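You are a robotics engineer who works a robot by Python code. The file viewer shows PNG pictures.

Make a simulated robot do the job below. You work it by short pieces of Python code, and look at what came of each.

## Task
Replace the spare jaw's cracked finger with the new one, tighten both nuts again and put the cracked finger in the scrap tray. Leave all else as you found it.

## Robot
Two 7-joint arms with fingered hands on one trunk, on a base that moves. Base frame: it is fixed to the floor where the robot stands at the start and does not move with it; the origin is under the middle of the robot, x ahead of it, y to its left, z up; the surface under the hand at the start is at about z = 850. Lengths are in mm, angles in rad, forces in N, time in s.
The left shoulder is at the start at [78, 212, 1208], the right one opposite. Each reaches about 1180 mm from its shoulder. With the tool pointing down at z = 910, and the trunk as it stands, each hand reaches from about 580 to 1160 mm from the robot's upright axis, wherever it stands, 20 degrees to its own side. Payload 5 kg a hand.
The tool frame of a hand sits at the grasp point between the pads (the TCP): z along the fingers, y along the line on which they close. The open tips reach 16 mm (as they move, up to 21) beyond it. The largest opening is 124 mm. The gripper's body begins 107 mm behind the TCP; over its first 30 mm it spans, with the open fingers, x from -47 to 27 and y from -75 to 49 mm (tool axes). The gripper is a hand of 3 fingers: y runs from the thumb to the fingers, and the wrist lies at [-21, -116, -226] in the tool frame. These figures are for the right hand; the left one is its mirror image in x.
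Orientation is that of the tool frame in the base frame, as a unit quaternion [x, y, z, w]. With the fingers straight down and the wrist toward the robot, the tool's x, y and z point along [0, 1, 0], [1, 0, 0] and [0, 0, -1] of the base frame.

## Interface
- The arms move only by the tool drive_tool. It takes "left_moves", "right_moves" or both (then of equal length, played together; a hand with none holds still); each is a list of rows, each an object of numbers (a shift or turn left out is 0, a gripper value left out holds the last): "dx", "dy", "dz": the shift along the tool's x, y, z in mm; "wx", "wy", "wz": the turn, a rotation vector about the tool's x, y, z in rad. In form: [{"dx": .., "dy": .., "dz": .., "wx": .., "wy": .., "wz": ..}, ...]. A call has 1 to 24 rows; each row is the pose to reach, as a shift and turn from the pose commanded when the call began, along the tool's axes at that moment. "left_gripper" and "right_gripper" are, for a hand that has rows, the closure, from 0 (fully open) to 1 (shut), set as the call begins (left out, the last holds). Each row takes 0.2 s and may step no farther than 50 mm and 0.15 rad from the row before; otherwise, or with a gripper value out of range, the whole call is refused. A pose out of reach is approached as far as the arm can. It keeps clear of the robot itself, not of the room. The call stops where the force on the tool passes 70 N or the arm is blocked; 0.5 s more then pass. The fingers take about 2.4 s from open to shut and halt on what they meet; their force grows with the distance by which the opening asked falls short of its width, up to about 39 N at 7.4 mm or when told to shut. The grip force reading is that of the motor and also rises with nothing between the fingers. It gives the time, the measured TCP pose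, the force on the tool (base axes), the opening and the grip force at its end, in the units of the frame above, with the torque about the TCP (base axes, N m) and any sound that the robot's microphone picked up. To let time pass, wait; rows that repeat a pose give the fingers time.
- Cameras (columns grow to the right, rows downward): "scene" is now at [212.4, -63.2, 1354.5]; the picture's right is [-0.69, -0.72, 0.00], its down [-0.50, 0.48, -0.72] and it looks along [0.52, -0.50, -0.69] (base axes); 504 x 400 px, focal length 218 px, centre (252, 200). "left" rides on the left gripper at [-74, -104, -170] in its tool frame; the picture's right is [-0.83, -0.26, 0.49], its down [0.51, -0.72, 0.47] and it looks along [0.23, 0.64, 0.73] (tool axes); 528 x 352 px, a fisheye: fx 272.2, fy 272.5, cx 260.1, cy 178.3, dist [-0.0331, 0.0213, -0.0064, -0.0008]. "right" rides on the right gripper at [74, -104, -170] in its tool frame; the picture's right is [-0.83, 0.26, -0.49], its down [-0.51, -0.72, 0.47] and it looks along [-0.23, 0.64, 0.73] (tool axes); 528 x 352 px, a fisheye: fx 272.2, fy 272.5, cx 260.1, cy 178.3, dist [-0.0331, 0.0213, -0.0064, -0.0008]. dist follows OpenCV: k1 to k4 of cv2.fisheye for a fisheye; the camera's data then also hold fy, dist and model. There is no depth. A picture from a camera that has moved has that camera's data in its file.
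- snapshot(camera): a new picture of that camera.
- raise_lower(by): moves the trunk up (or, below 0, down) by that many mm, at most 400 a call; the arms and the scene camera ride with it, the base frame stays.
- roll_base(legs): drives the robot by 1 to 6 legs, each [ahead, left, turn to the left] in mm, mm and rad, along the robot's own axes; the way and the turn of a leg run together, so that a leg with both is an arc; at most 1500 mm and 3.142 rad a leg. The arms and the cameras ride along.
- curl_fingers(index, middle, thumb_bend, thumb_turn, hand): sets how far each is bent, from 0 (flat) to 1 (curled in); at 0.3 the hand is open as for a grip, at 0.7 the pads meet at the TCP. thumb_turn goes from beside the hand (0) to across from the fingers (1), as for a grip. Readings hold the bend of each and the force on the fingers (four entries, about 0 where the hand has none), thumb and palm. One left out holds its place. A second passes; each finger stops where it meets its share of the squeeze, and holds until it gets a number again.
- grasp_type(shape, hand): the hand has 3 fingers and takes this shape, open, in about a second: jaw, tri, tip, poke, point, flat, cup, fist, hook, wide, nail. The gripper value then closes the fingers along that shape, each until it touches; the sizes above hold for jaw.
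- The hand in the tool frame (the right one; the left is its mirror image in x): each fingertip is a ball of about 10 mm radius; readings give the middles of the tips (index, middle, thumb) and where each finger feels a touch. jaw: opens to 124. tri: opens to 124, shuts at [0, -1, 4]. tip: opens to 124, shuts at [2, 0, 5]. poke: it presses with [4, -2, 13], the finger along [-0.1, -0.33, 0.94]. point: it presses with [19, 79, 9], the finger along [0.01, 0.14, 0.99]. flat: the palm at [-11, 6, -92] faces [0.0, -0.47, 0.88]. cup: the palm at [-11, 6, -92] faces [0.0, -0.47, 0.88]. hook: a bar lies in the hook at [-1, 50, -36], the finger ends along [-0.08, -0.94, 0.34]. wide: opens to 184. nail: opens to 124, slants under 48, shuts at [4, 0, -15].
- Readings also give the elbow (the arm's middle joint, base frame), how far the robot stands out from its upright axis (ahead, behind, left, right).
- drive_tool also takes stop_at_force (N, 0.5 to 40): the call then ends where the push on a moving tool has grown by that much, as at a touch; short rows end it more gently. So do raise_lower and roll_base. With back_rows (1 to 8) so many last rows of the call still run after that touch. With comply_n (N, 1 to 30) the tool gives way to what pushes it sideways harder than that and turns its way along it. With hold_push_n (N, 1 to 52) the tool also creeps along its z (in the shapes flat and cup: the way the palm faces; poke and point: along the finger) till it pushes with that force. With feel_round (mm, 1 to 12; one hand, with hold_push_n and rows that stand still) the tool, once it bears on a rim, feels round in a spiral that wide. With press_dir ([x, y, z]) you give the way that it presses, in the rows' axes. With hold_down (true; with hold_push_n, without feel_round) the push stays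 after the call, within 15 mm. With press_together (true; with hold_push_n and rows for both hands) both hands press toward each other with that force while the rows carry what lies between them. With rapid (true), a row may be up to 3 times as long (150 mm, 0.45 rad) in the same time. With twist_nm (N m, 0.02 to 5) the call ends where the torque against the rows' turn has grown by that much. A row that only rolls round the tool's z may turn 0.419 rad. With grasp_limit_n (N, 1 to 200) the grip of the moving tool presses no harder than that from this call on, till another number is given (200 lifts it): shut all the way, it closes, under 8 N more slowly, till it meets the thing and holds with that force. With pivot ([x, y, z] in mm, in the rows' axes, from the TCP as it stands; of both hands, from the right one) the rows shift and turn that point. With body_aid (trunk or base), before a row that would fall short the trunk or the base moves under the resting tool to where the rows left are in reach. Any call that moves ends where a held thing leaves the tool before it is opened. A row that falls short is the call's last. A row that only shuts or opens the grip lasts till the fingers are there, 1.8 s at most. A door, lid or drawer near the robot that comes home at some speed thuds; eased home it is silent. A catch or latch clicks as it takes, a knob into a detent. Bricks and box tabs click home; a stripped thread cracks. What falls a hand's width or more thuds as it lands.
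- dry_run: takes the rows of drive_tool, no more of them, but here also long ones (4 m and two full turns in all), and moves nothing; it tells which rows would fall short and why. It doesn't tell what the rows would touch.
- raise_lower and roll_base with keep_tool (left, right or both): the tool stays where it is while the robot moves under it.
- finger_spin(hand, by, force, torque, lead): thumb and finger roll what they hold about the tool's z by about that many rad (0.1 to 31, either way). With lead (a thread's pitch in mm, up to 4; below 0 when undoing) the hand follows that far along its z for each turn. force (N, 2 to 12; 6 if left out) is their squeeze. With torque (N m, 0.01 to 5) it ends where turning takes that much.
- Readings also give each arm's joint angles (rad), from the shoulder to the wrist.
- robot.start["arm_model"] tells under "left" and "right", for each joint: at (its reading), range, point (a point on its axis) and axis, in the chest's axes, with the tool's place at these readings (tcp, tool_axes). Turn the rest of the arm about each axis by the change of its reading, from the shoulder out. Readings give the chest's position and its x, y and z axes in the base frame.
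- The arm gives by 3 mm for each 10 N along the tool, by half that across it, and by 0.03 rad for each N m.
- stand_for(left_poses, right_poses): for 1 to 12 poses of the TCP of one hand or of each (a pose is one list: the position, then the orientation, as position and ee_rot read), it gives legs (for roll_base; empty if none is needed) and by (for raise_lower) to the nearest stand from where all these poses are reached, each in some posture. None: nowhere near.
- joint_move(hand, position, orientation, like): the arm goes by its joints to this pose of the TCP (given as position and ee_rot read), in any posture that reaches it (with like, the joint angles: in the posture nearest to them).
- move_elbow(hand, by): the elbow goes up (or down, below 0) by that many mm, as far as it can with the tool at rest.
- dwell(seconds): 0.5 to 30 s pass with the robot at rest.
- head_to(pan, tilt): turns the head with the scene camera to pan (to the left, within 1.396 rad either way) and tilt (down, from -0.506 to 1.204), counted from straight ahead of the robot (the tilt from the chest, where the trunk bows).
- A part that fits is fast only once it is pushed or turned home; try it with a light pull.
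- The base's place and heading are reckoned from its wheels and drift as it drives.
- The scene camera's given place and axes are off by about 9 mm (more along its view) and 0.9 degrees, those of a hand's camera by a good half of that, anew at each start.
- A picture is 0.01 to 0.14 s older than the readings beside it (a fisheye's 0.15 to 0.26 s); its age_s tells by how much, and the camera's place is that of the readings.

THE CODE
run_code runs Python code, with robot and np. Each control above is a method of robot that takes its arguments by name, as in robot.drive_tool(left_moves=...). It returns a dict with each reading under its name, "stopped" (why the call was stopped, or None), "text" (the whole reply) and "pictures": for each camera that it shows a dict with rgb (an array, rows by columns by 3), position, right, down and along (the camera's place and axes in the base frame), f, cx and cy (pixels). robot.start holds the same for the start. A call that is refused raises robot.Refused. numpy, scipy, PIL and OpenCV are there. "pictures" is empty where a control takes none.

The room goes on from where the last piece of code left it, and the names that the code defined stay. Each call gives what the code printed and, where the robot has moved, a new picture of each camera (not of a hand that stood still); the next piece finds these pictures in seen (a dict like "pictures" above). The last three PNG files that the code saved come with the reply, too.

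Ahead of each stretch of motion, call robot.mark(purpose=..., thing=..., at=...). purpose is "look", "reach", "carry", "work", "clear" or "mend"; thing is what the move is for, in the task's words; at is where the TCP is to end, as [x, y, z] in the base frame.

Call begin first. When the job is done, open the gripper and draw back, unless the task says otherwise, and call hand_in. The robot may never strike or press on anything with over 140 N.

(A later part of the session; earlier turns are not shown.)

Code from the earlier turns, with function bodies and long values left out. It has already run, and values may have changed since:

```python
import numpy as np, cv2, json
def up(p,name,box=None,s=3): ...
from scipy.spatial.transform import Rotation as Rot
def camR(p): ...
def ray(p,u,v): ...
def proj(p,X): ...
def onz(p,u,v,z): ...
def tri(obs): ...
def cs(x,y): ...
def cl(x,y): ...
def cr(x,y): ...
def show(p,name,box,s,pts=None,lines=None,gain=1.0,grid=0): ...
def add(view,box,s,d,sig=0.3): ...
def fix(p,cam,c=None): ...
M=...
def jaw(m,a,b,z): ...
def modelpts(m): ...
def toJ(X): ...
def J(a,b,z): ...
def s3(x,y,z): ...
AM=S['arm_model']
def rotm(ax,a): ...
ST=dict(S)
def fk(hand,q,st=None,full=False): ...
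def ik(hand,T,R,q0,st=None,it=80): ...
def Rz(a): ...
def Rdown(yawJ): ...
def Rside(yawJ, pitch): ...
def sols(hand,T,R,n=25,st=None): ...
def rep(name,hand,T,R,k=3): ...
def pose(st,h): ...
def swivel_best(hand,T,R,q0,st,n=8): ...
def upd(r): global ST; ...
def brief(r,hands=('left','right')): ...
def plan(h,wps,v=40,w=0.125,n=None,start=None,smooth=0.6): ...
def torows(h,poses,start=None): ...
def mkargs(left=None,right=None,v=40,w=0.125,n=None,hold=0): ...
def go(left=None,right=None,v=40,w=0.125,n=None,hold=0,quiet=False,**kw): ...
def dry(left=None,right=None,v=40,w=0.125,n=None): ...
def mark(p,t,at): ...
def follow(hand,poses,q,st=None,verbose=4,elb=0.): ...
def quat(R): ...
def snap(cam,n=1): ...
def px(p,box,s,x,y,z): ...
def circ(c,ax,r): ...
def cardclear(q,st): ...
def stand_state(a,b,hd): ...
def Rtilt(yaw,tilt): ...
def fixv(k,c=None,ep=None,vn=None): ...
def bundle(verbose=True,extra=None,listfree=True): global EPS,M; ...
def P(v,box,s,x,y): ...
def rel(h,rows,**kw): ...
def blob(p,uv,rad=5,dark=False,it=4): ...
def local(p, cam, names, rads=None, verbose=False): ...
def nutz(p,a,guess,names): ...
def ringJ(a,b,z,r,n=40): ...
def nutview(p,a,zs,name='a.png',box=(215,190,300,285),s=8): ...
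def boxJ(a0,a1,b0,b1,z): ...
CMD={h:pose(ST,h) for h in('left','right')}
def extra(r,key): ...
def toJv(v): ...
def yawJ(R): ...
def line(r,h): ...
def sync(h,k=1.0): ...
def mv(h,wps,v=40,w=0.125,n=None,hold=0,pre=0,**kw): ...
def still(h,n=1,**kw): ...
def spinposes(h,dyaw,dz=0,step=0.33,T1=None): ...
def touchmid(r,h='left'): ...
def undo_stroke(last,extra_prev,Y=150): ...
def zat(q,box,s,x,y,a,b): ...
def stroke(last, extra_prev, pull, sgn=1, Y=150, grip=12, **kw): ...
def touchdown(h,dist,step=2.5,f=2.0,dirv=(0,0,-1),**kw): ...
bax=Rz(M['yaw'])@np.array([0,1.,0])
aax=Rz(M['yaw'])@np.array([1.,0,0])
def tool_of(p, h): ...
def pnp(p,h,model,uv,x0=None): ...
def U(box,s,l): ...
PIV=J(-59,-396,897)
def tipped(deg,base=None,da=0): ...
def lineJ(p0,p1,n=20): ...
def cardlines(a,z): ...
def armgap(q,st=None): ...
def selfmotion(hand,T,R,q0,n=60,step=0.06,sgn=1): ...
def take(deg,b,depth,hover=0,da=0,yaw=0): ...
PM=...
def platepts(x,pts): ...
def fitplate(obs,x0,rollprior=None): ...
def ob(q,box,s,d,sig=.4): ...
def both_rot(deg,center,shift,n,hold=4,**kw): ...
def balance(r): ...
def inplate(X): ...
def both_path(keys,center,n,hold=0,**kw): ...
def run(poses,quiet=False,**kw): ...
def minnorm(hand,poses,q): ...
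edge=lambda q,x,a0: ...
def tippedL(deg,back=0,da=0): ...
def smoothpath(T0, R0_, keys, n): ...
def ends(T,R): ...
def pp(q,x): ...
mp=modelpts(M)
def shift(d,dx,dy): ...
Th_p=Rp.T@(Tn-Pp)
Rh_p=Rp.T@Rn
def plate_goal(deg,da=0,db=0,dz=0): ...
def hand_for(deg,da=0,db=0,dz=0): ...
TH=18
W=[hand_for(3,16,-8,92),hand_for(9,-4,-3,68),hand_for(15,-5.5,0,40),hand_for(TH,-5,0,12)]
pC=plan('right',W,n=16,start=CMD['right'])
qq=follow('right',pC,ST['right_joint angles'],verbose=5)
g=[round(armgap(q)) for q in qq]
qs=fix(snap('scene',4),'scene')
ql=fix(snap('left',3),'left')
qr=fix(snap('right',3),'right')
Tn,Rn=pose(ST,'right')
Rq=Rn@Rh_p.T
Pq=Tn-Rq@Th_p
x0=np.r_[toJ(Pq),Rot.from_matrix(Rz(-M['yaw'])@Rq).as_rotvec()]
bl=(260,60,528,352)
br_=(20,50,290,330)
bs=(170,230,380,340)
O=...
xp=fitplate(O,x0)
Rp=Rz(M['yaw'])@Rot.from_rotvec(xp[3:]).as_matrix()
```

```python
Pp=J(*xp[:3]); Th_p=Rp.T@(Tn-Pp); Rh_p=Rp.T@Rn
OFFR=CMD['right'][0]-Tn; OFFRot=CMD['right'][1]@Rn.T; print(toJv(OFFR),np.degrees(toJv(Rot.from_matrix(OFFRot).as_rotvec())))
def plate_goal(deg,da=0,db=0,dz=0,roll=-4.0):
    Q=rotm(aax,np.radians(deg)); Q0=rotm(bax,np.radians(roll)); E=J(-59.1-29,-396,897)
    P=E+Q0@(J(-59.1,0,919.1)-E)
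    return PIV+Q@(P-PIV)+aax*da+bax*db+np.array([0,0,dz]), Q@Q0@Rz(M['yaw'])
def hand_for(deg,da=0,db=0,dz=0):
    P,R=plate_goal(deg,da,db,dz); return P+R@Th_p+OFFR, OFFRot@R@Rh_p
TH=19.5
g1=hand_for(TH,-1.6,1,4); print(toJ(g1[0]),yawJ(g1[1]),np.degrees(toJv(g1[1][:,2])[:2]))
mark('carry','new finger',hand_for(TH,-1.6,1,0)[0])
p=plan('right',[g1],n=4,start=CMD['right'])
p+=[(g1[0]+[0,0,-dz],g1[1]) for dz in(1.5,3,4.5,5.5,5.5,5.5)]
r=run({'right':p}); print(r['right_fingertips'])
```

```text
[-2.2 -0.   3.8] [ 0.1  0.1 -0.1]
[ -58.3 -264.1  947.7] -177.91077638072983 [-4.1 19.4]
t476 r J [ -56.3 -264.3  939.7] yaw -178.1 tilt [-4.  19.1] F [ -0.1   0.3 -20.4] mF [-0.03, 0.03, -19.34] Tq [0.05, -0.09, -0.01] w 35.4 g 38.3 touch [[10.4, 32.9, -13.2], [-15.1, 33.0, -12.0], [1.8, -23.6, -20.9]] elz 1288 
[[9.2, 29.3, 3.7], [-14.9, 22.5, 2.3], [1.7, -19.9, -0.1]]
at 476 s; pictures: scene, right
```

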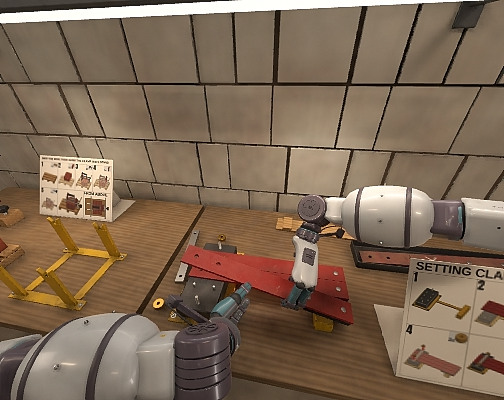

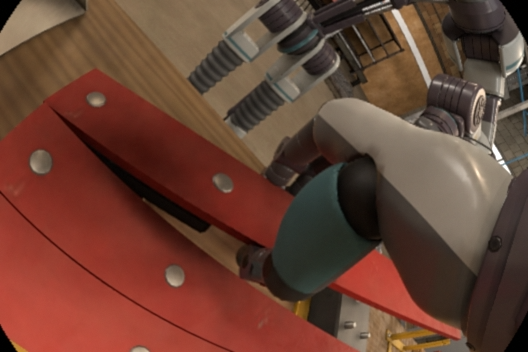

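```python
qs=fix(snap('scene',4),'scene'); ql=fix(snap('left',3),'left'); qr=fix(snap('right',3),'right')
Tn,Rn=pose(ST,'right')
Rq=Rn@Rh_p.T; Pq=Tn-Rq@Th_p
x0=np.r_[toJ(Pq),Rot.from_matrix(Rz(-M['yaw'])@Rq).as_rotvec()]; print(x0[:3],np.degrees(x0[3:]))
bl=(260,60,528,352); br_=(20,50,290,330); bs=(170,230,380,340)
_=show(ql,'/tmp/a.png',bl,4,pts=np.r_[pp(ql,x0),proj(ql,np.array(list(mp.values())))],gain=1.3)
_=show(qr,'/tmp/b.png',br_,4,pts=np.r_[pp(qr,x0),proj(qr,np.array(list(mp.values())))],gain=1.5)
_=show(qs,'/tmp/c.png',bs,6,pts=pp(qs,x0),gain=1.3)
```

```text
[ -61.2  -29.5 1050.9] [19.3 -4.  -1. ]
at 476 s; pictures: a.png, b.png, c.png
```

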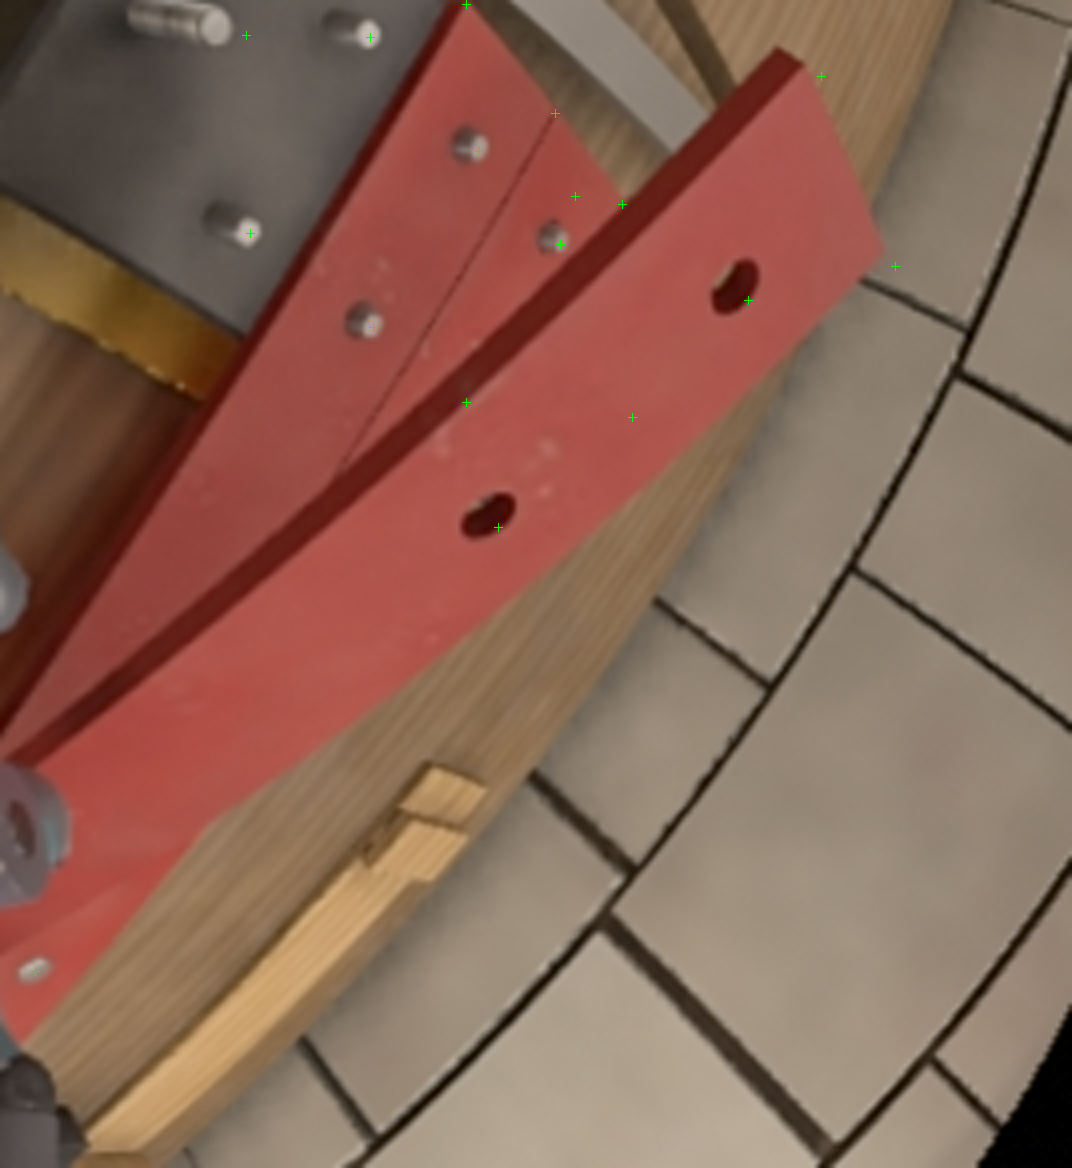

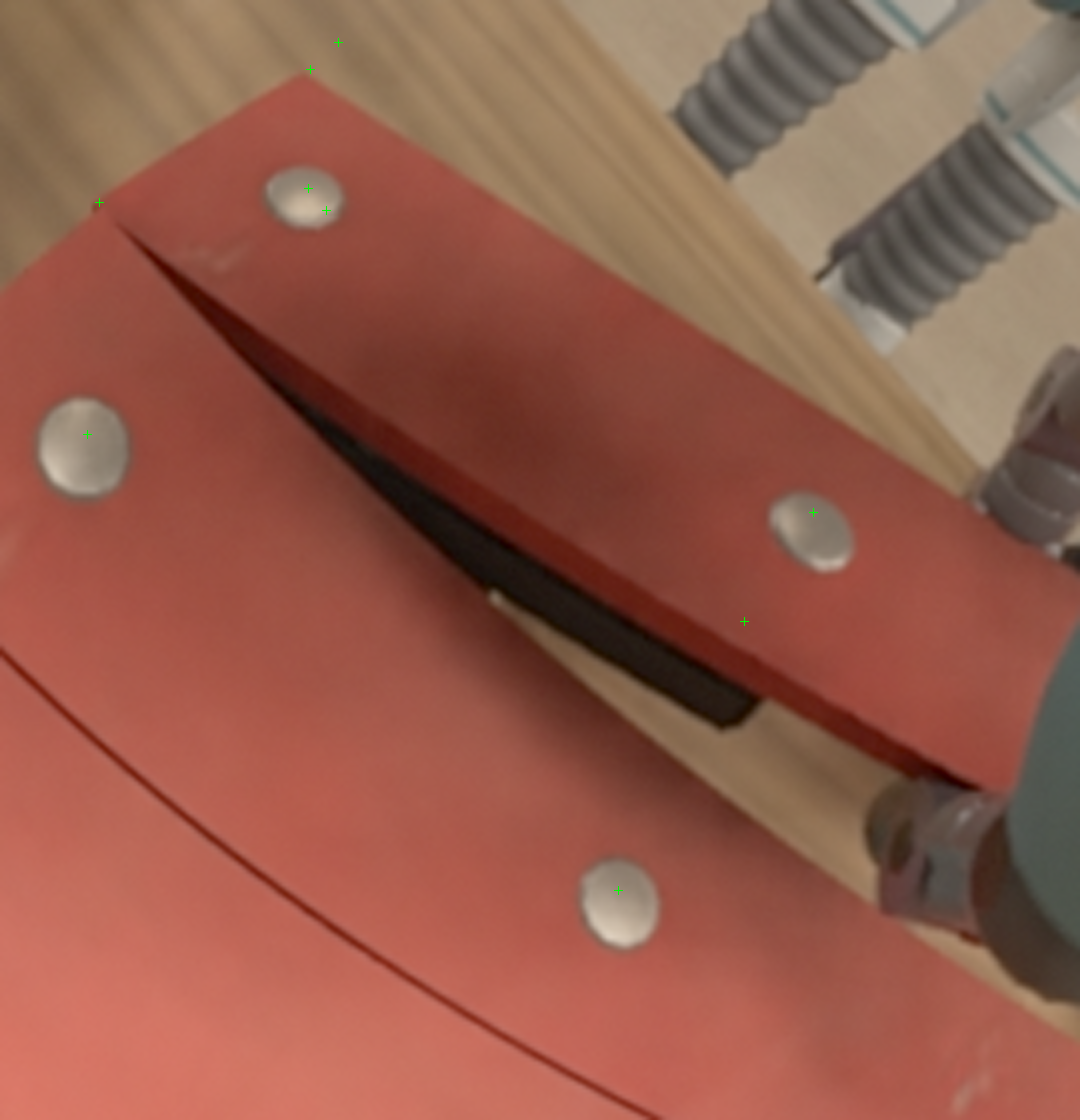

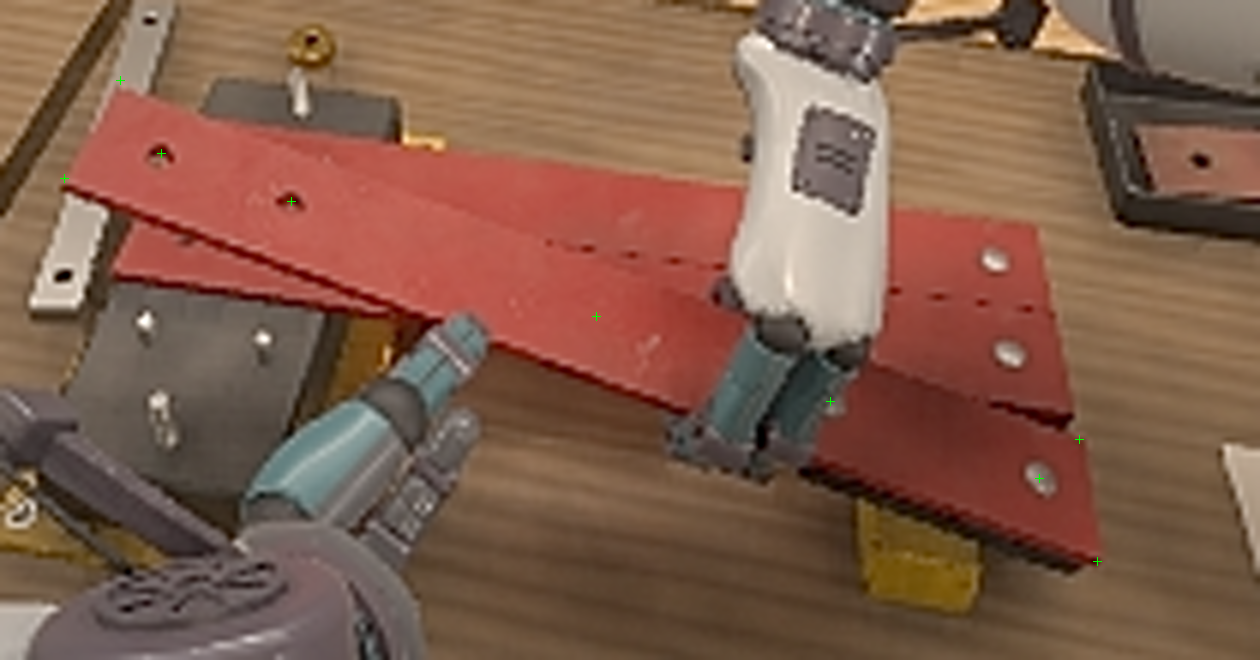

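```python
O=ob(ql,bl,4,shift({'hL':(736,286),'hR':(489,514),'rootN':(803,63),'rootF':(886,253)},-2,-3),.5)+ob(qr,br_,4,shift({'r1':(812,531),'r2':(305,198),'tipN':(303,72),'tipF':(93,207)},-1,12),1.0)+ob(qs,bs,6,{'hL':(161,155),'hR':(290,202),'r2':(1040,478),'tipN':(1099,562),'rootN':(63,184),'rootF':(119,88)},.6)
xp=fitplate(O,x0)
Rp=Rz(M['yaw'])@Rot.from_rotvec(xp[3:]).as_matrix()
print('TCP in plate',inplate(Tn))
print('plate axes',np.round(Rot.from_rotvec(xp[3:]).as_matrix(),4).tolist())
for n,v in dict(r2=PM['r2'],tipF=PM['tipF'],padF=(29.5,-396,-22),padN=(-29.5,-396,-22),root=(0,66,0),pinch=(0,-144,-4)).items(): print(n,toJ(platepts(xp,[v])[0]))
print('fingertips',[toJ(Tn+Rn@np.array(t)) for t in ST['right_fingertips']])
for dg in(18,19,20):
    T,R=tipped(dg); print(dg,toJ(T),'tips mid',toJ(T+R@[0,0,4.5]),'in plate',inplate(T+R@[0,0,4.5]),np.round(Rp.T@R,2).tolist())
print(toJv(CMD['left'][0]-pose(ST,'left')[0]), AM['left']['range'])
```

```text
plate at holes [ -61.2  -28.7 1048.3] rot deg [18.71, -4.82, -0.96] res [('hL', [-0.1, 0.1]), ('hR', [0.3, 0.2]), ('rootN', [0.1, -0.2]), ('rootF', [-0.5, 0.1]), ('r1', [-0.1, -1.3]), ('r2', [-0.1, -0.3]), ('tipN', [0.9, 1.5]), ('tipF', [0.2, 0.3]), ('hL', [-0.2, 0.3]), ('hR', [0.0, 0.4]), ('r2', [0.0, -0.4]), ('tipN', [-0.1, -0.7]), ('rootN', [0.0, -0.0]), ('rootF', [-0.1, -0.6])]
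TCP in plate [   3.4 -258.   -27.6]
plate axes [[0.9964, 0.0028, -0.0853], [-0.03, 0.9471, -0.3197], [0.0799, 0.3211, 0.9437]]
r2 [ -62.5 -421.4  916. ]
tipF [ -33.3 -446.7  909.2]
padF [ -31.1 -397.6  902.8]
padN [ -89.9 -395.8  898.1]
root [ -61.1   33.8 1069.5]
pinch [ -61.3 -163.8  998.3]
fingertips [array([ -85.7, -272.7,  935. ]), array([ -79. , -250.2,  943.9]), array([ -36.4, -265.3,  938. ])]
18 [ -62.5 -161.7  993.1] tips mid [ -58.3 -163.   992.2] in plate [   2.5 -145.2  -10.3] [[-0.34, -0.18, 0.92], [-0.94, 0.02, -0.34], [0.04, -0.98, -0.18]]
19 [ -62.5 -163.4  997.2] tips mid [ -58.3 -164.7  996.2] in plate [   2.9 -145.6   -5.9] [[-0.34, -0.18, 0.92], [-0.94, 0.04, -0.34], [0.02, -0.98, -0.19]]
20 [ -62.5 -165.2 1001.2] tips mid [ -58.3 -166.5 1000.2] in plate [   3.2 -145.9   -1.6] [[-0.34, -0.18, 0.92], [-0.94, 0.06, -0.34], [0.01, -0.98, -0.19]]
[-1.4 -0.8 -1.8] [[-1.15192, 2.96706], [-0.40143, 2.56563], [-2.56563, 2.56563], [0.03491, 2.51327], [-2.86234, 2.86234], [-2.00713, 2.00713], [-3.00197, 3.00197]]
at 476 s; pictures: none, as the robot has not moved
```

```python
gL=tipped(18.7,da=-2)
w1=(gL[0]-gL[1][:,2]*42+[0,0,-5.5],gL[1])
pl=plan('left',[w1,gL],n=7,start=CMD['left']); pl+=[pl[-1]]*2
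T0,R0_=CMD['right']
pr=[(T0+[0,0,-min(2.2,0.55*(i+1))],R0_) for i in range(len(pl))]
mark('reach','new finger',gL[0])
r=run({'left':pl,'right':pr}); balance(r); print(r['left_fingertips'])
Tl,Rl=pose(r,'left'); print([inplate(Tl+Rl@np.array(t)) for t in r['left_fingertips']])
```

```text
t478 l J [ -65.1 -161.7  997.9] yaw 104.8 tilt [ 53.5 -16.6] F [ 0.8 -0.7 -0.2] mF [-0.05, 0.12, -0.09] Tq [0.03, -0.01, 0.01] w 28.8 g 0.0 touch None elz 1113 
t478 r J [ -56.2 -264.6  937.4] yaw -178.0 tilt [-4.  19.1] F [ -0.2   0.7 -19.4] mF [-0.07, -0.45, -19.04] Tq [0.05, -0.07, 0.05] w 35.3 g 38.7 touch [[10.5, 33.8, -12.2], [-15.5, 32.8, -12.1], [2.0, -24.0, -19.9]] elz 1285 
sum F [ -0.1  -0.3 -19.1] CoM a,b -60.500745817956044 -267.21638845201664
[[-8.5, 24.1, 4.9], [15.8, 24.8, 5.2], [0.3, -26.1, 4.3]]
[array([  -0.8, -134.8,  -29.5]), array([  -8.9, -157.7,  -29.7]), array([   4.6, -145. ,   20.2])]
at 478 s; pictures: scene, left
```

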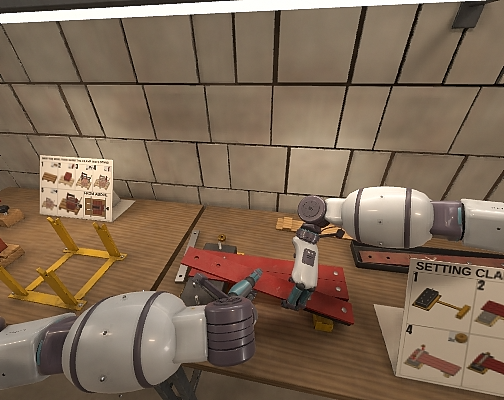

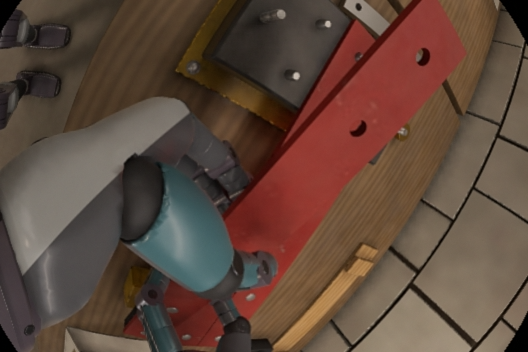

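```python
mark('reach','new finger',CMD['left'][0])
r=still('left',3,left_gripper=1.0,grasp_limit_n=32); line(r,'right'); balance(r); print(r['left_fingertips'],r['left_finger forces'],r['right_fingertips'])
```

```text
t480 l J [ -65.  -161.7  997.5] yaw 104.9 tilt [ 53.6 -16.5] F [ 0.3 -1.1  0.4] mF [-0.02, -0.08, -0.52] Tq [0.01, 0.0, 0.01] w 7.5 g 31.7 touch [[-8.9, 7.7, 3.4], [16.2, 8.6, 3.3], [0.0, 0.0, 3.4]] elz 1113 
t480 r J [ -56.5 -264.7  937.9] yaw -177.8 tilt [-4.  19.1] F [ -0.2   2.1 -14.5] mF [0.24, -0.41, -17.13] Tq [0.05, 0.02, 0.03] w 35.3 g 38.0 touch [[10.3, 34.7, -12.9], [-13.7, 32.7, -11.7], [0.3, -23.5, -21.0]] elz 1285 
sum F [  0.2  -0.5 -17.6] CoM a,b -55.86585610238914 -264.79410918964214
[[-9.1, 15.3, 4.3], [16.3, 15.0, 4.9], [0.3, -6.8, 2.3]] [18.2, 10.1, 0.0, 0.0, 26.5, 0.1] [[9.2, 29.3, 3.7], [-14.9, 22.5, 2.3], [1.4, -19.5, -0.3]]
at 480 s; pictures: scene, left
```

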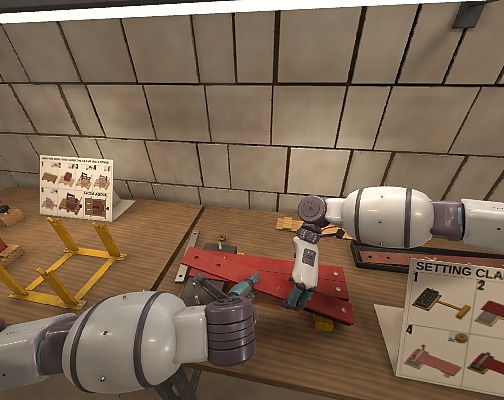

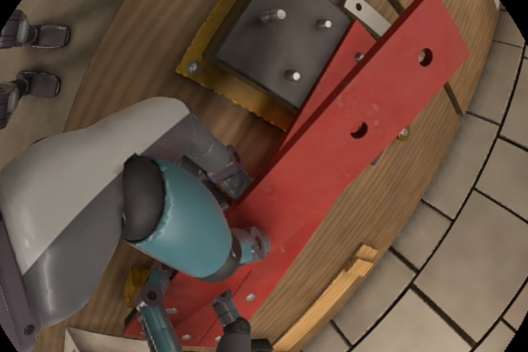

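```python
T0,R0_=CMD['right']
goal=(J(-70,-400,1075),Rdown(180))
mark('clear','new finger',goal[0])
r=run({'right':[(T0+[0,0,0],R0_),(T0+[0,0,0.5]-aax*1,R0_),(T0+[0,0,1]-aax*2,R0_),(T0+[0,0,1.5]-aax*3,R0_),(T0+[0,0,2]-aax*3,R0_),(T0+[0,0,2]-aax*3,R0_)]},right_gripper=0.33)
line(r,'left'); print(r['right_fingertips'])
```

```text
t484 r J [ -59.2 -263.9  938.4] yaw -178.0 tilt [-4.  19.1] F [-0.7 -0.2 -0.2]  Tq [-0.02, -0.02, 0.0] w 81.3 g 0.0 touch None elz 1288 
t484 l J [ -65.  -163.2  995.7] yaw 105.5 tilt [ 53.5 -16.6] F [-0.1 -2.2 -5.6]  Tq [-0.07, 0.12, 0.09] w 7.4 g 31.8 touch [[-9.9, 8.9, 4.2], [16.1, 8.6, 5.0], [-0.4, 0.7, 2.4]] elz 1113 
[[9.2, 52.2, 4.7], [-15.4, 50.1, 4.5], [-0.6, -52.3, 3.3]]
at 484 s; pictures: scene, right
```

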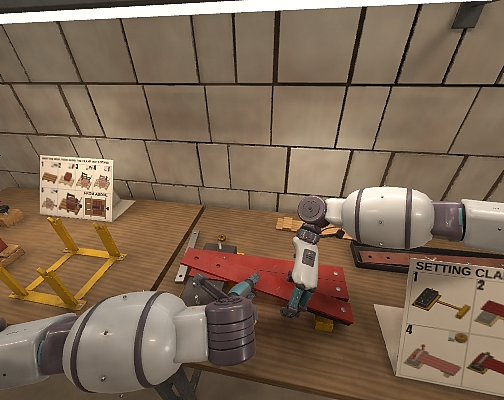

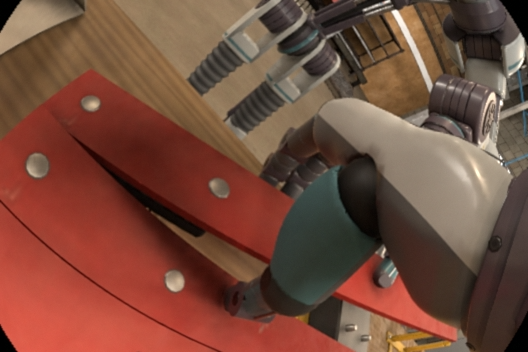

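```python
T0,R0_=CMD['right']
p=plan('right',[(T0-R0_[:,2]*55,R0_),(J(-62,-330,1060),Rdown(180))],v=25,start=CMD['right'])
r=run({'right':p+[p[-1]]*2}); line(r,'left'); print(r['left_fingertips'],r['left_finger forces'],r['right_joint angles'])
qs=fix(snap('scene',4),'scene'); ql=fix(snap('left',3),'left'); qr=fix(snap('right',3),'right')
x0=xp.copy(); x0[4]=0; x0[2]-=4
bl=(260,0,528,352); bs=(170,230,380,340)
print(np.round(pp(qr,x0)))
_=show(ql,'/tmp/a.png',bl,3,pts=np.r_[pp(ql,x0),proj(ql,np.array(list(mp.values())))],gain=1.3)
_=show(qr,'/tmp/b.png',(0,100,528,352),2.5,pts=np.r_[pp(qr,x0),proj(qr,np.array(list(mp.values())))],gain=1.5)
_=show(qs,'/tmp/c.png',bs,6,pts=pp(qs,x0),gain=1.3)
```

```text
t486 r J [ -60.9 -329.8 1057.9] yaw -179.7 tilt [ 0.  -0.2] F [-0.5  0.2 -0.4] mF [-0.33, 0.02, 0.06] Tq [-0.0, 0.01, -0.03] w 81.3 g 0.0 touch None elz 1366 
t486 l J [ -66.1 -162.   996.9] yaw 104.8 tilt [ 53.5 -16.6] F [ 0.1  0.8 -2.8] mF [0.02, 1.6, -3.57] Tq [0.04, 0.03, -0.01] w 6.2 g 31.8 touch [[-5.9, 9.1, 3.9], [15.7, 9.3, 4.2], [0.7, 0.9, 2.9]] elz 1113 
[[-5.4, 15.4, 3.3], [15.7, 16.1, 5.2], [1.1, -6.6, 2.2]] [20.1, 11.3, 0.0, 0.1, 21.5, 0.0] [1.806, 0.859, -1.789, 1.843, 2.147, -1.616, -1.944]
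[[447. 325.]
 [417. 320.]
 [318. 297.]
 [221. 266.]
 [139. 230.]
 [460. 309.]
 [460. 344.]
 [133. 204.]
 [110. 241.]]
at 486 s; pictures: scene, right, a.png, b.png, c.png
```

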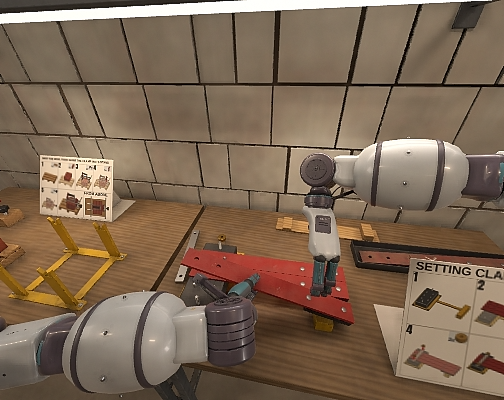

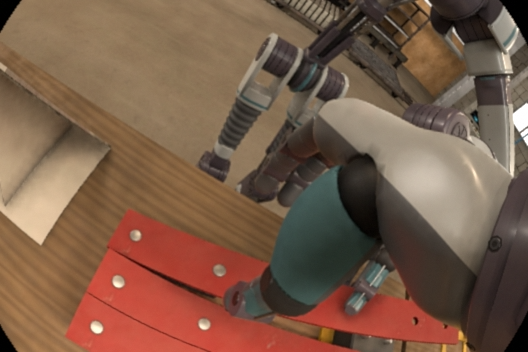

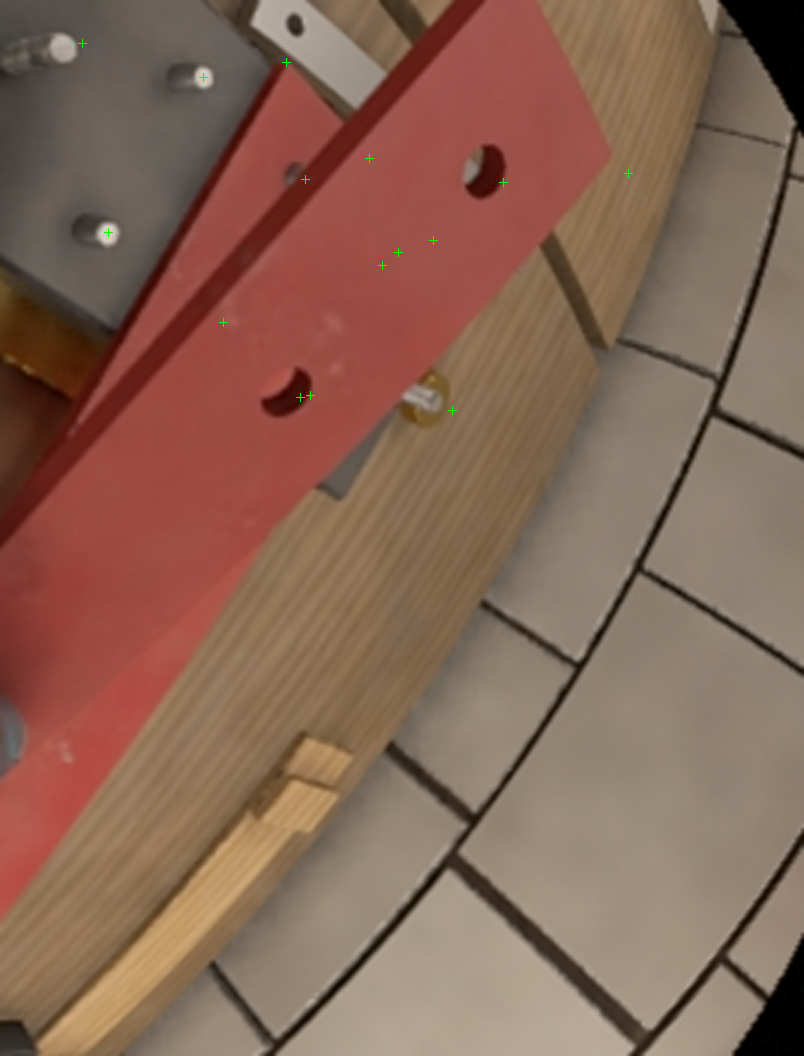

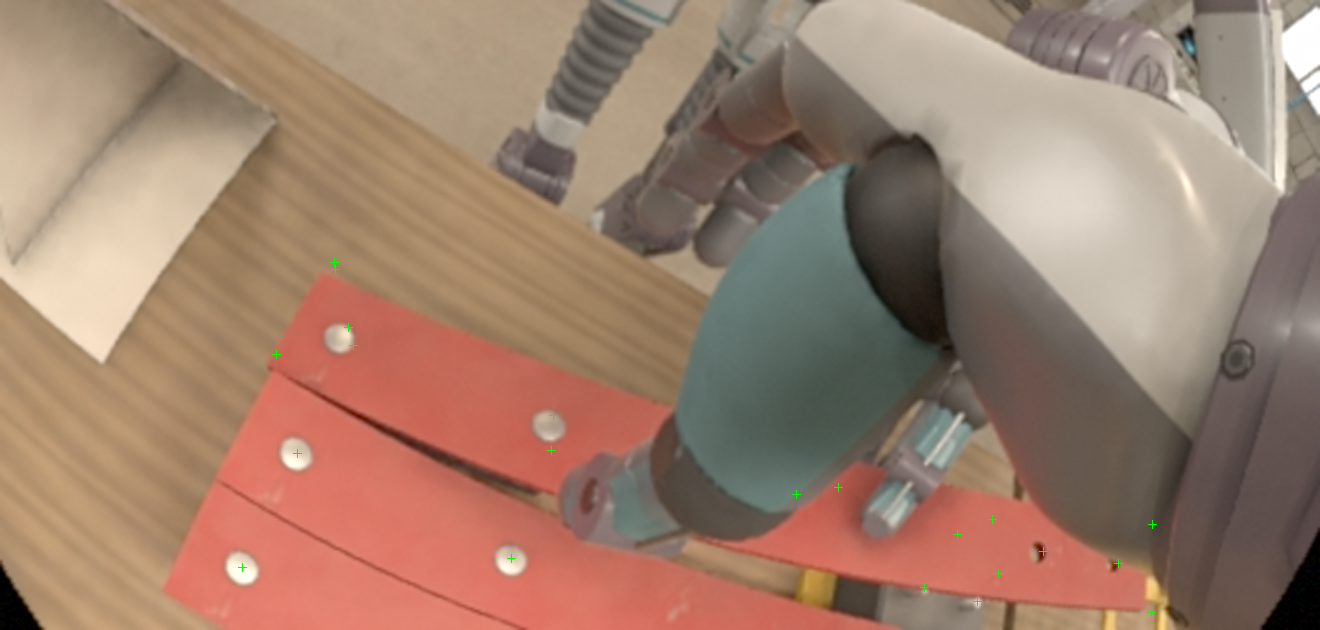

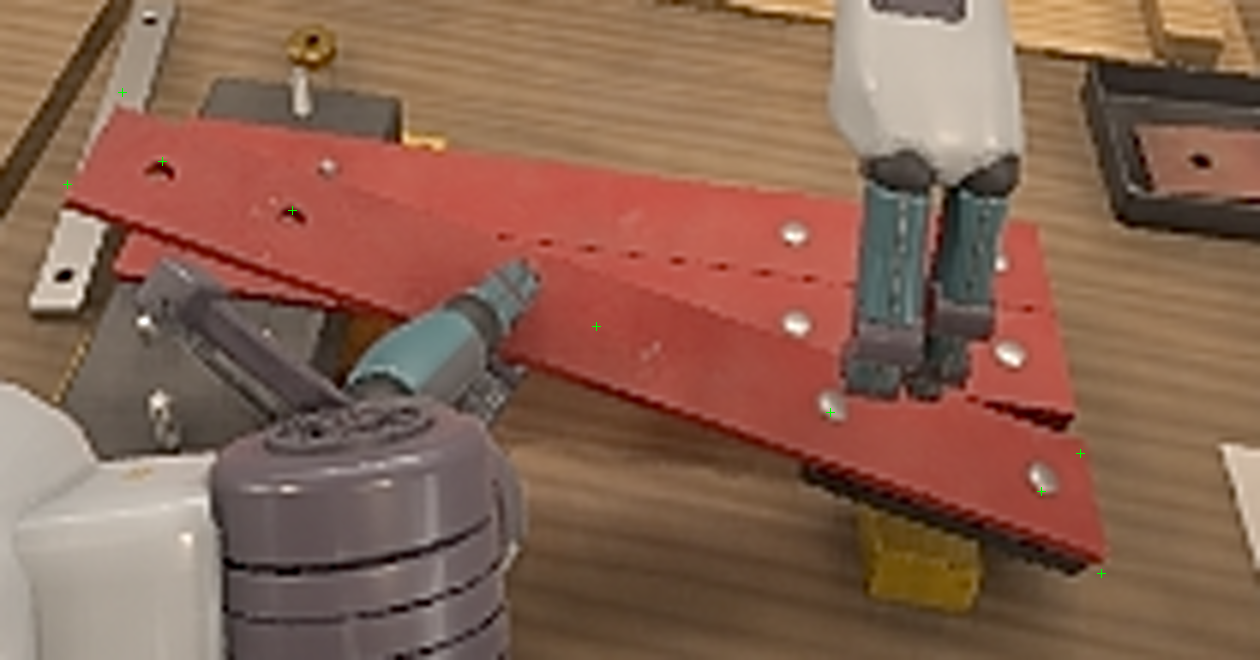

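```python
qs=fix(snap('scene',8),'scene'); qr=fix(snap('right',8),'right')
b1=(90,195,250,315); b2=(295,270,365,335)
_=show(qr,'/tmp/b.png',b1,8,gain=1.3)
_=show(qs,'/tmp/c.png',b2,14,gain=1.5)
print(ST['text'])
```

```text
t: 485.7
left_position: [545.2, -351.9, 996.9]
left_ee_rot: [-0.231, 0.742, -0.512, 0.367]
left_ft_force: [0.4, 0.7, -2.8]
left_mean force: [0.56, 1.5, -3.57]
left_wrist_torque: [0.05, 0.01, -0.01]
left_width: 6.2
left_grasp_force: 31.8
left_shape: jaw
left_bend: [0.67, 0.66, 0.72, 1.0]
left_finger forces: [20.1, 11.3, 0.0, 0.1, 21.5, 0.0]
left_fingertips: [[-5.4, 15.4, 3.3], [15.7, 16.1, 5.2], [1.1, -6.6, 2.2]]
left_touch: [[-5.9, 9.1, 3.9], [15.7, 9.3, 4.2], [0.7, 0.9, 2.9]]
left_joint angles: [1.115, 0.618, -1.496, 2.3, 0.229, -1.501, -2.274]
left_elbow: [385.2, 163.2, 1112.8]
right_position: [493.1, -511.5, 1057.9]
right_ee_rot: [-0.577, 0.817, -0.001, -0.001]
right_ft_force: [-0.4, 0.4, -0.4]
right_mean force: [-0.3, 0.13, 0.06]
right_wrist_torque: [0.0, 0.01, -0.03]
right_width: 81.3
right_grasp_force: 0.0
right_shape: jaw
right_bend: [0.43, 0.44, 0.44, 0.99]
right_finger forces: [0.1, 0.0, 0.0, 0.0, 0.0, 0.0]
right_fingertips: [[8.5, 51.6, 5.2], [-15.4, 50.1, 4.5], [-0.6, -52.3, 3.3]]
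right_joint angles: [1.806, 0.859, -1.789, 1.843, 2.147, -1.616, -1.944]
right_elbow: [309.2, -846.3, 1366.4]
right joints allow a turn about the tool's z of: [4.363, -1.396]
trunk travel left (down, up): [-545.0, 19.0]
robot x, y, heading: [-6.2, -268.4, -0.089]
stands out: [699.0, 260.0, 536.0, 638.0]
chest position: [0.6, -265.6, 1365.4]
chest axes: [[0.9769, -0.084, -0.1963], [0.0857, 0.9963, -0.0001], [0.1956, -0.0167, 0.9806]]
head pan, tilt: [-0.079, 0.6]
at 486 s; pictures: b.png, c.png
```

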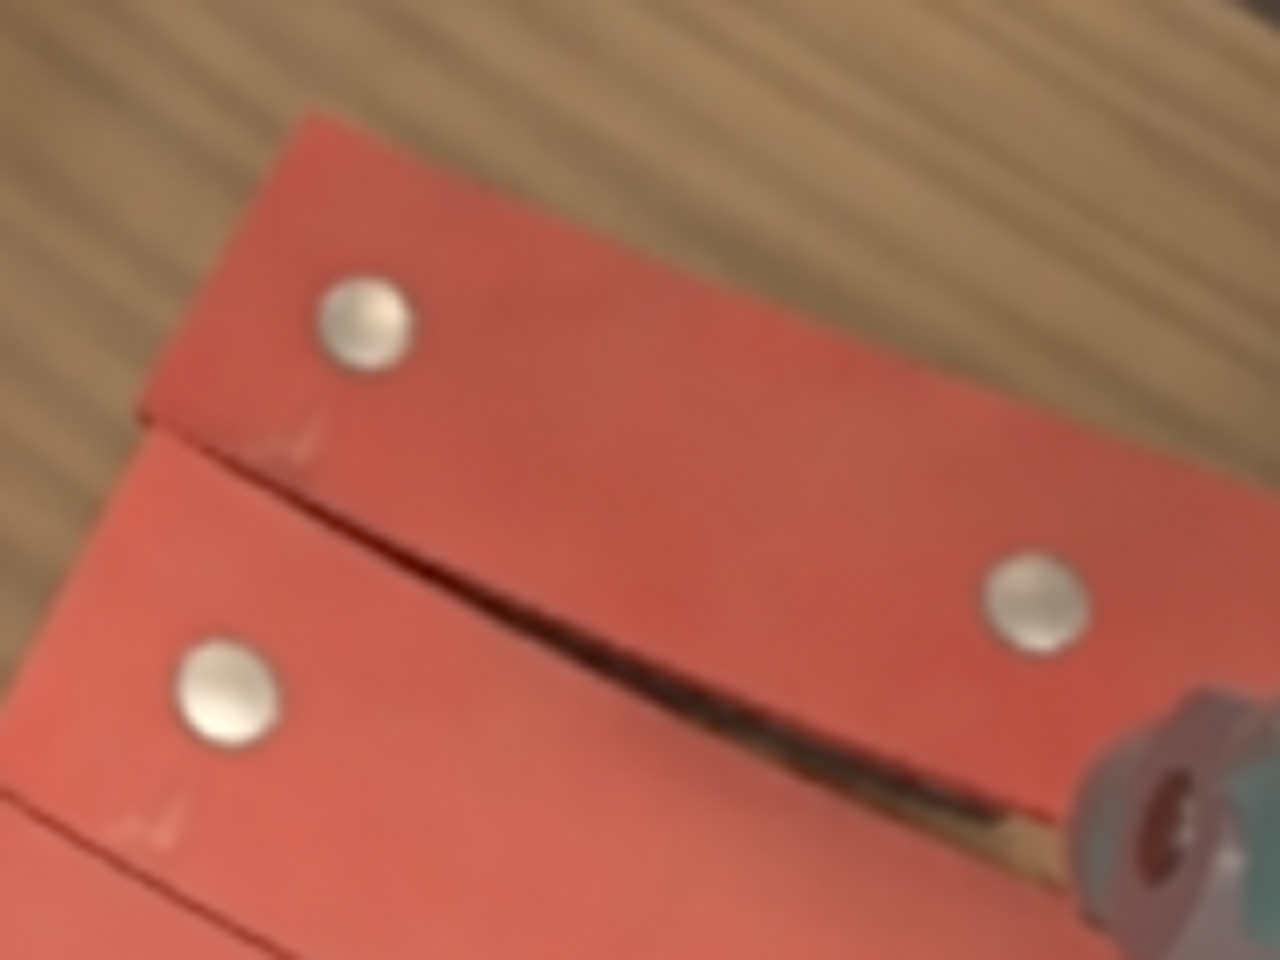

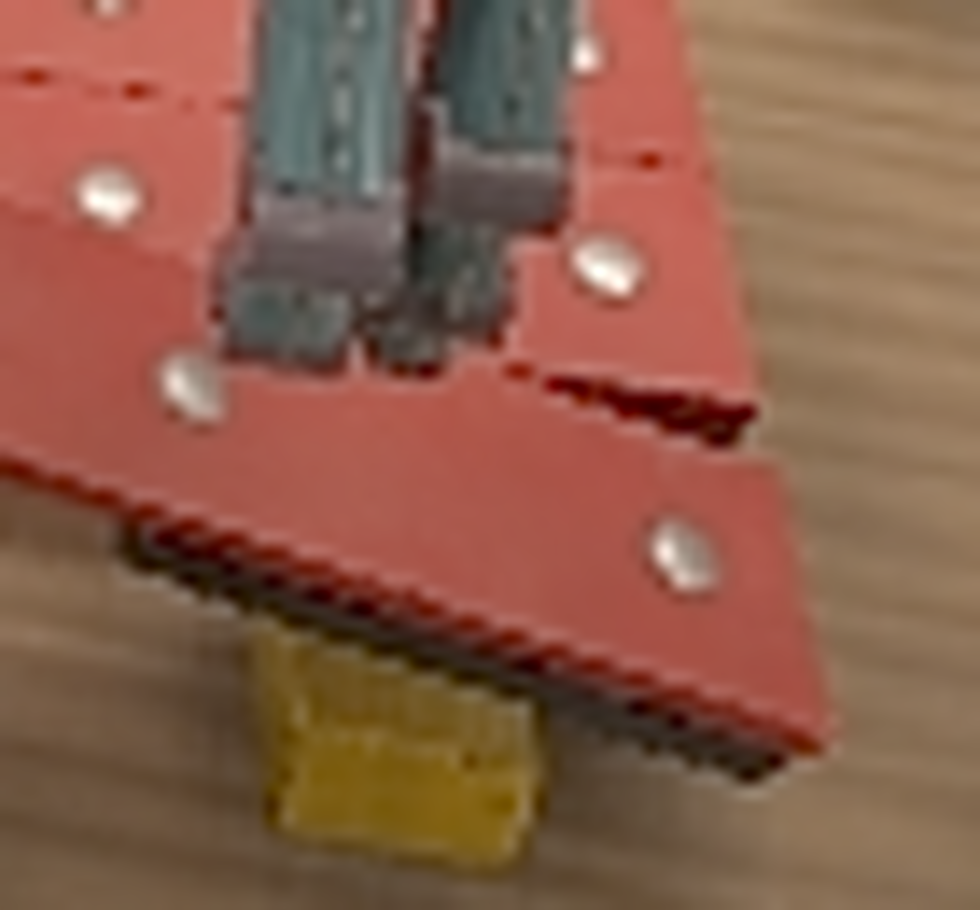

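```python
print(px(qr,b1,8,228,692,919.9))
print('nb corner',px(qr,b1,8,155,430,919.1), 'nb edge',px(qr,b1,8,800,778,919.1),px(qr,b1,8,1000,866,919.1))
print('cam',toJ(qr['position']))
O=ob(ql,bl,3,{'hL':(484,171),'hR':(287,391),'rootF':(612,153)},.5)+ob(qr,b1,8,shift({'r1':(1037,602),'r2':(366,323),'tipN':(314,108),'tipF':(137,410)},-5,2),.4)+ob(qr,(0,100),2.5,{'hR':(1038,552)},.7)+ob(qs,bs,6,{'hL':(160,171),'hR':(291,216),'rootN':(66,199),'rootF':(119,110)},.6)+ob(qs,b2,14,{'r1':(196,385),'r2':(683,557),'tipN':(838,742),'tipF':(780,462)},.6)
xp=fitplate(O,x0)
Rp=Rz(M['yaw'])@Rot.from_rotvec(xp[3:]).as_matrix()
print('plate axes',np.round(Rot.from_rotvec(xp[3:]).as_matrix(),4).tolist())
for n,v in dict(r2=PM['r2'],tipF=PM['tipF'],topF=(29.3,-396,0),padF=(29.3,-396,-22),padN=(-29.3,-396,-22),root=(0,66,0),pinch=(0,-144,-4)).items(): print(n,toJ(platepts(xp,[v])[0]))
Tl,Rl=pose(ST,'left'); print([inplate(Tl+Rl@np.array(t)) for t in ST['left_fingertips']])
```

```text
[   0.6 -414.3  919.9]
nb corner [ -27.4 -441.   919.1] nb edge [ -28.2 -335.3  919.1] [ -28.7 -302.3  919.1]
cam [  39.4 -397.6 1232.7]
plate at holes [ -63.3  -28.2 1040.9] rot deg [18.13, 0.76, 0.38] res [('hL', [0.3, -0.6]), ('hR', [0.2, -0.9]), ('rootF', [-0.4, 1.0]), ('r1', [-0.8, -0.7]), ('r2', [-0.4, -0.4]), ('tipN', [-0.1, -0.1]), ('tipF', [-0.2, 0.4]), ('hR', [0.1, -0.7]), ('hL', [0.0, 0.0]), ('hR', [-0.1, 0.1]), ('rootN', [-0.1, -0.5]), ('rootF', [-0.2, -1.2]), ('r1', [-0.5, -0.2]), ('r2', [-0.4, -0.3]), ('tipN', [-1.1, -0.3]), ('tipF', [-1.1, 0.1])]
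plate axes [[0.9999, -0.0044, 0.0142], [0.0086, 0.9503, -0.3111], [-0.0121, 0.3112, 0.9503]]
r2 [ -61.4 -422.2  912.7]
tipF [ -32.  -446.5  903.5]
topF [ -32.2 -404.3  917.3]
padF [ -32.5 -397.4  896.4]
padN [ -91.1 -397.9  897.1]
root [ -63.6   34.6 1061.4]
pinch [ -62.7 -163.8  992.3]
[array([   0.3, -136.1,  -15.7]), array([  -5.3, -156.5,  -17. ]), array([  -1.2, -143. ,    6.1])]
at 486 s; pictures: none, as the robot has not moved
```

```python
mark('carry','new finger',tipped(4,da=0)[0])
def arc(d0,d1,n,a0=0,a1=0,b0=0,b1=0):
    tt=np.linspace(0,n,400); rp=min(1.5,n/3); vel=np.minimum(1,np.minimum(tt,n-tt)/rp+1e-6); ss=np.r_[0,np.cumsum((vel[1:]+vel[:-1])/2)]; s=np.interp(np.arange(1,n+1),tt,ss/ss[-1])
    out=[]
    for x in s:
        T,R=tipped(d0+(d1-d0)*x,da=a0+(a1-a0)*x); out.append((T+bax*(b0+(b1-b0)*x),R))
    return out
p=arc(18.7,15.5,5,-2,-1)
r=run({'left':p+[p[-1]]*3}); print(r['left_fingertips'],r['left_finger forces'])
```

```text
t487 l J [ -63.7 -157.7  983.1] yaw 107.6 tilt [ 53.6 -16.8] F [ 1.  -0.3 -4.8] mF [0.28, -0.26, -4.6] Tq [0.08, 0.03, 0.03] w 6.4 g 32.7 touch [[-5.6, 9.7, 4.5], [16.1, 9.1, 4.5], [1.1, 1.0, 2.6]] elz 1109 
[[-5.4, 15.4, 3.3], [15.7, 16.1, 5.2], [1.1, -6.6, 2.2]] [20.0, 11.7, 0.0, 0.1, 21.3, 0.0]
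at 487 s; pictures: scene, left
```

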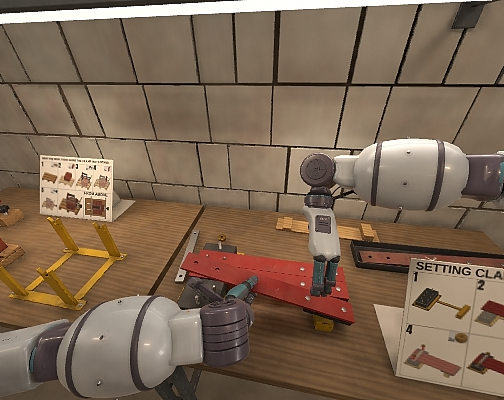

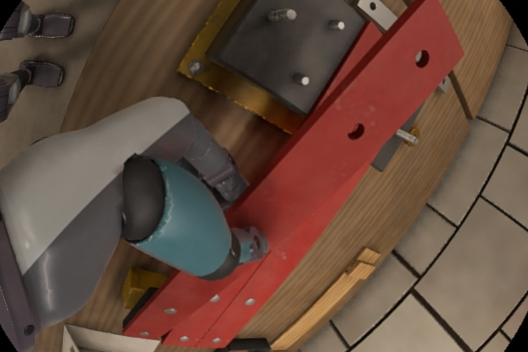

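```python
p=arc(15.5,4.0,12,-1,0.3,0,1.0)
r=run({'left':p+[p[-1]]*3}); print(r['left_fingertips'],r['left_finger forces'])
qs=fix(snap('scene',6),'scene'); ql=fix(snap('left',4),'left'); qr=fix(snap('right',4),'right')
P_,R_=plate_goal(3.4,roll=0); x0=np.r_[toJ(P_),Rot.from_matrix(Rz(-M['yaw'])@R_).as_rotvec()]
bl=(300,0,500,200); bs=(170,235,380,335); b1=(80,195,250,335)
_=show(ql,'/tmp/a.png',bl,6,pts=np.r_[pp(ql,x0),proj(ql,np.array(list(mp.values())))],gain=1.3)
_=show(qr,'/tmp/b.png',b1,6,pts=np.r_[pp(qr,x0),proj(qr,np.array(list(mp.values())))],gain=1.3)
_=show(qs,'/tmp/c.png',bs,6,pts=pp(qs,x0),gain=1.3)
```

```text
t490 l J [ -62.2 -144.8  935.4] yaw 132.3 tilt [ 53.6 -18.9] F [ 0.4 -4.9 -4.2] mF [-0.6, -3.68, -4.84] Tq [-0.12, 0.07, -0.05] w 6.5 g 31.4 touch [[-12.2, 8.6, 4.7], [15.2, 9.0, 4.0], [-1.0, 0.9, 3.1]] elz 1099 
[[-12.1, 15.2, 5.6], [15.2, 14.5, 3.7], [-0.7, -6.6, 1.8]] [23.2, 11.7, 0.0, 0.1, 24.4, 0.0]
at 491 s; pictures: scene, left, a.png, b.png, c.png
```

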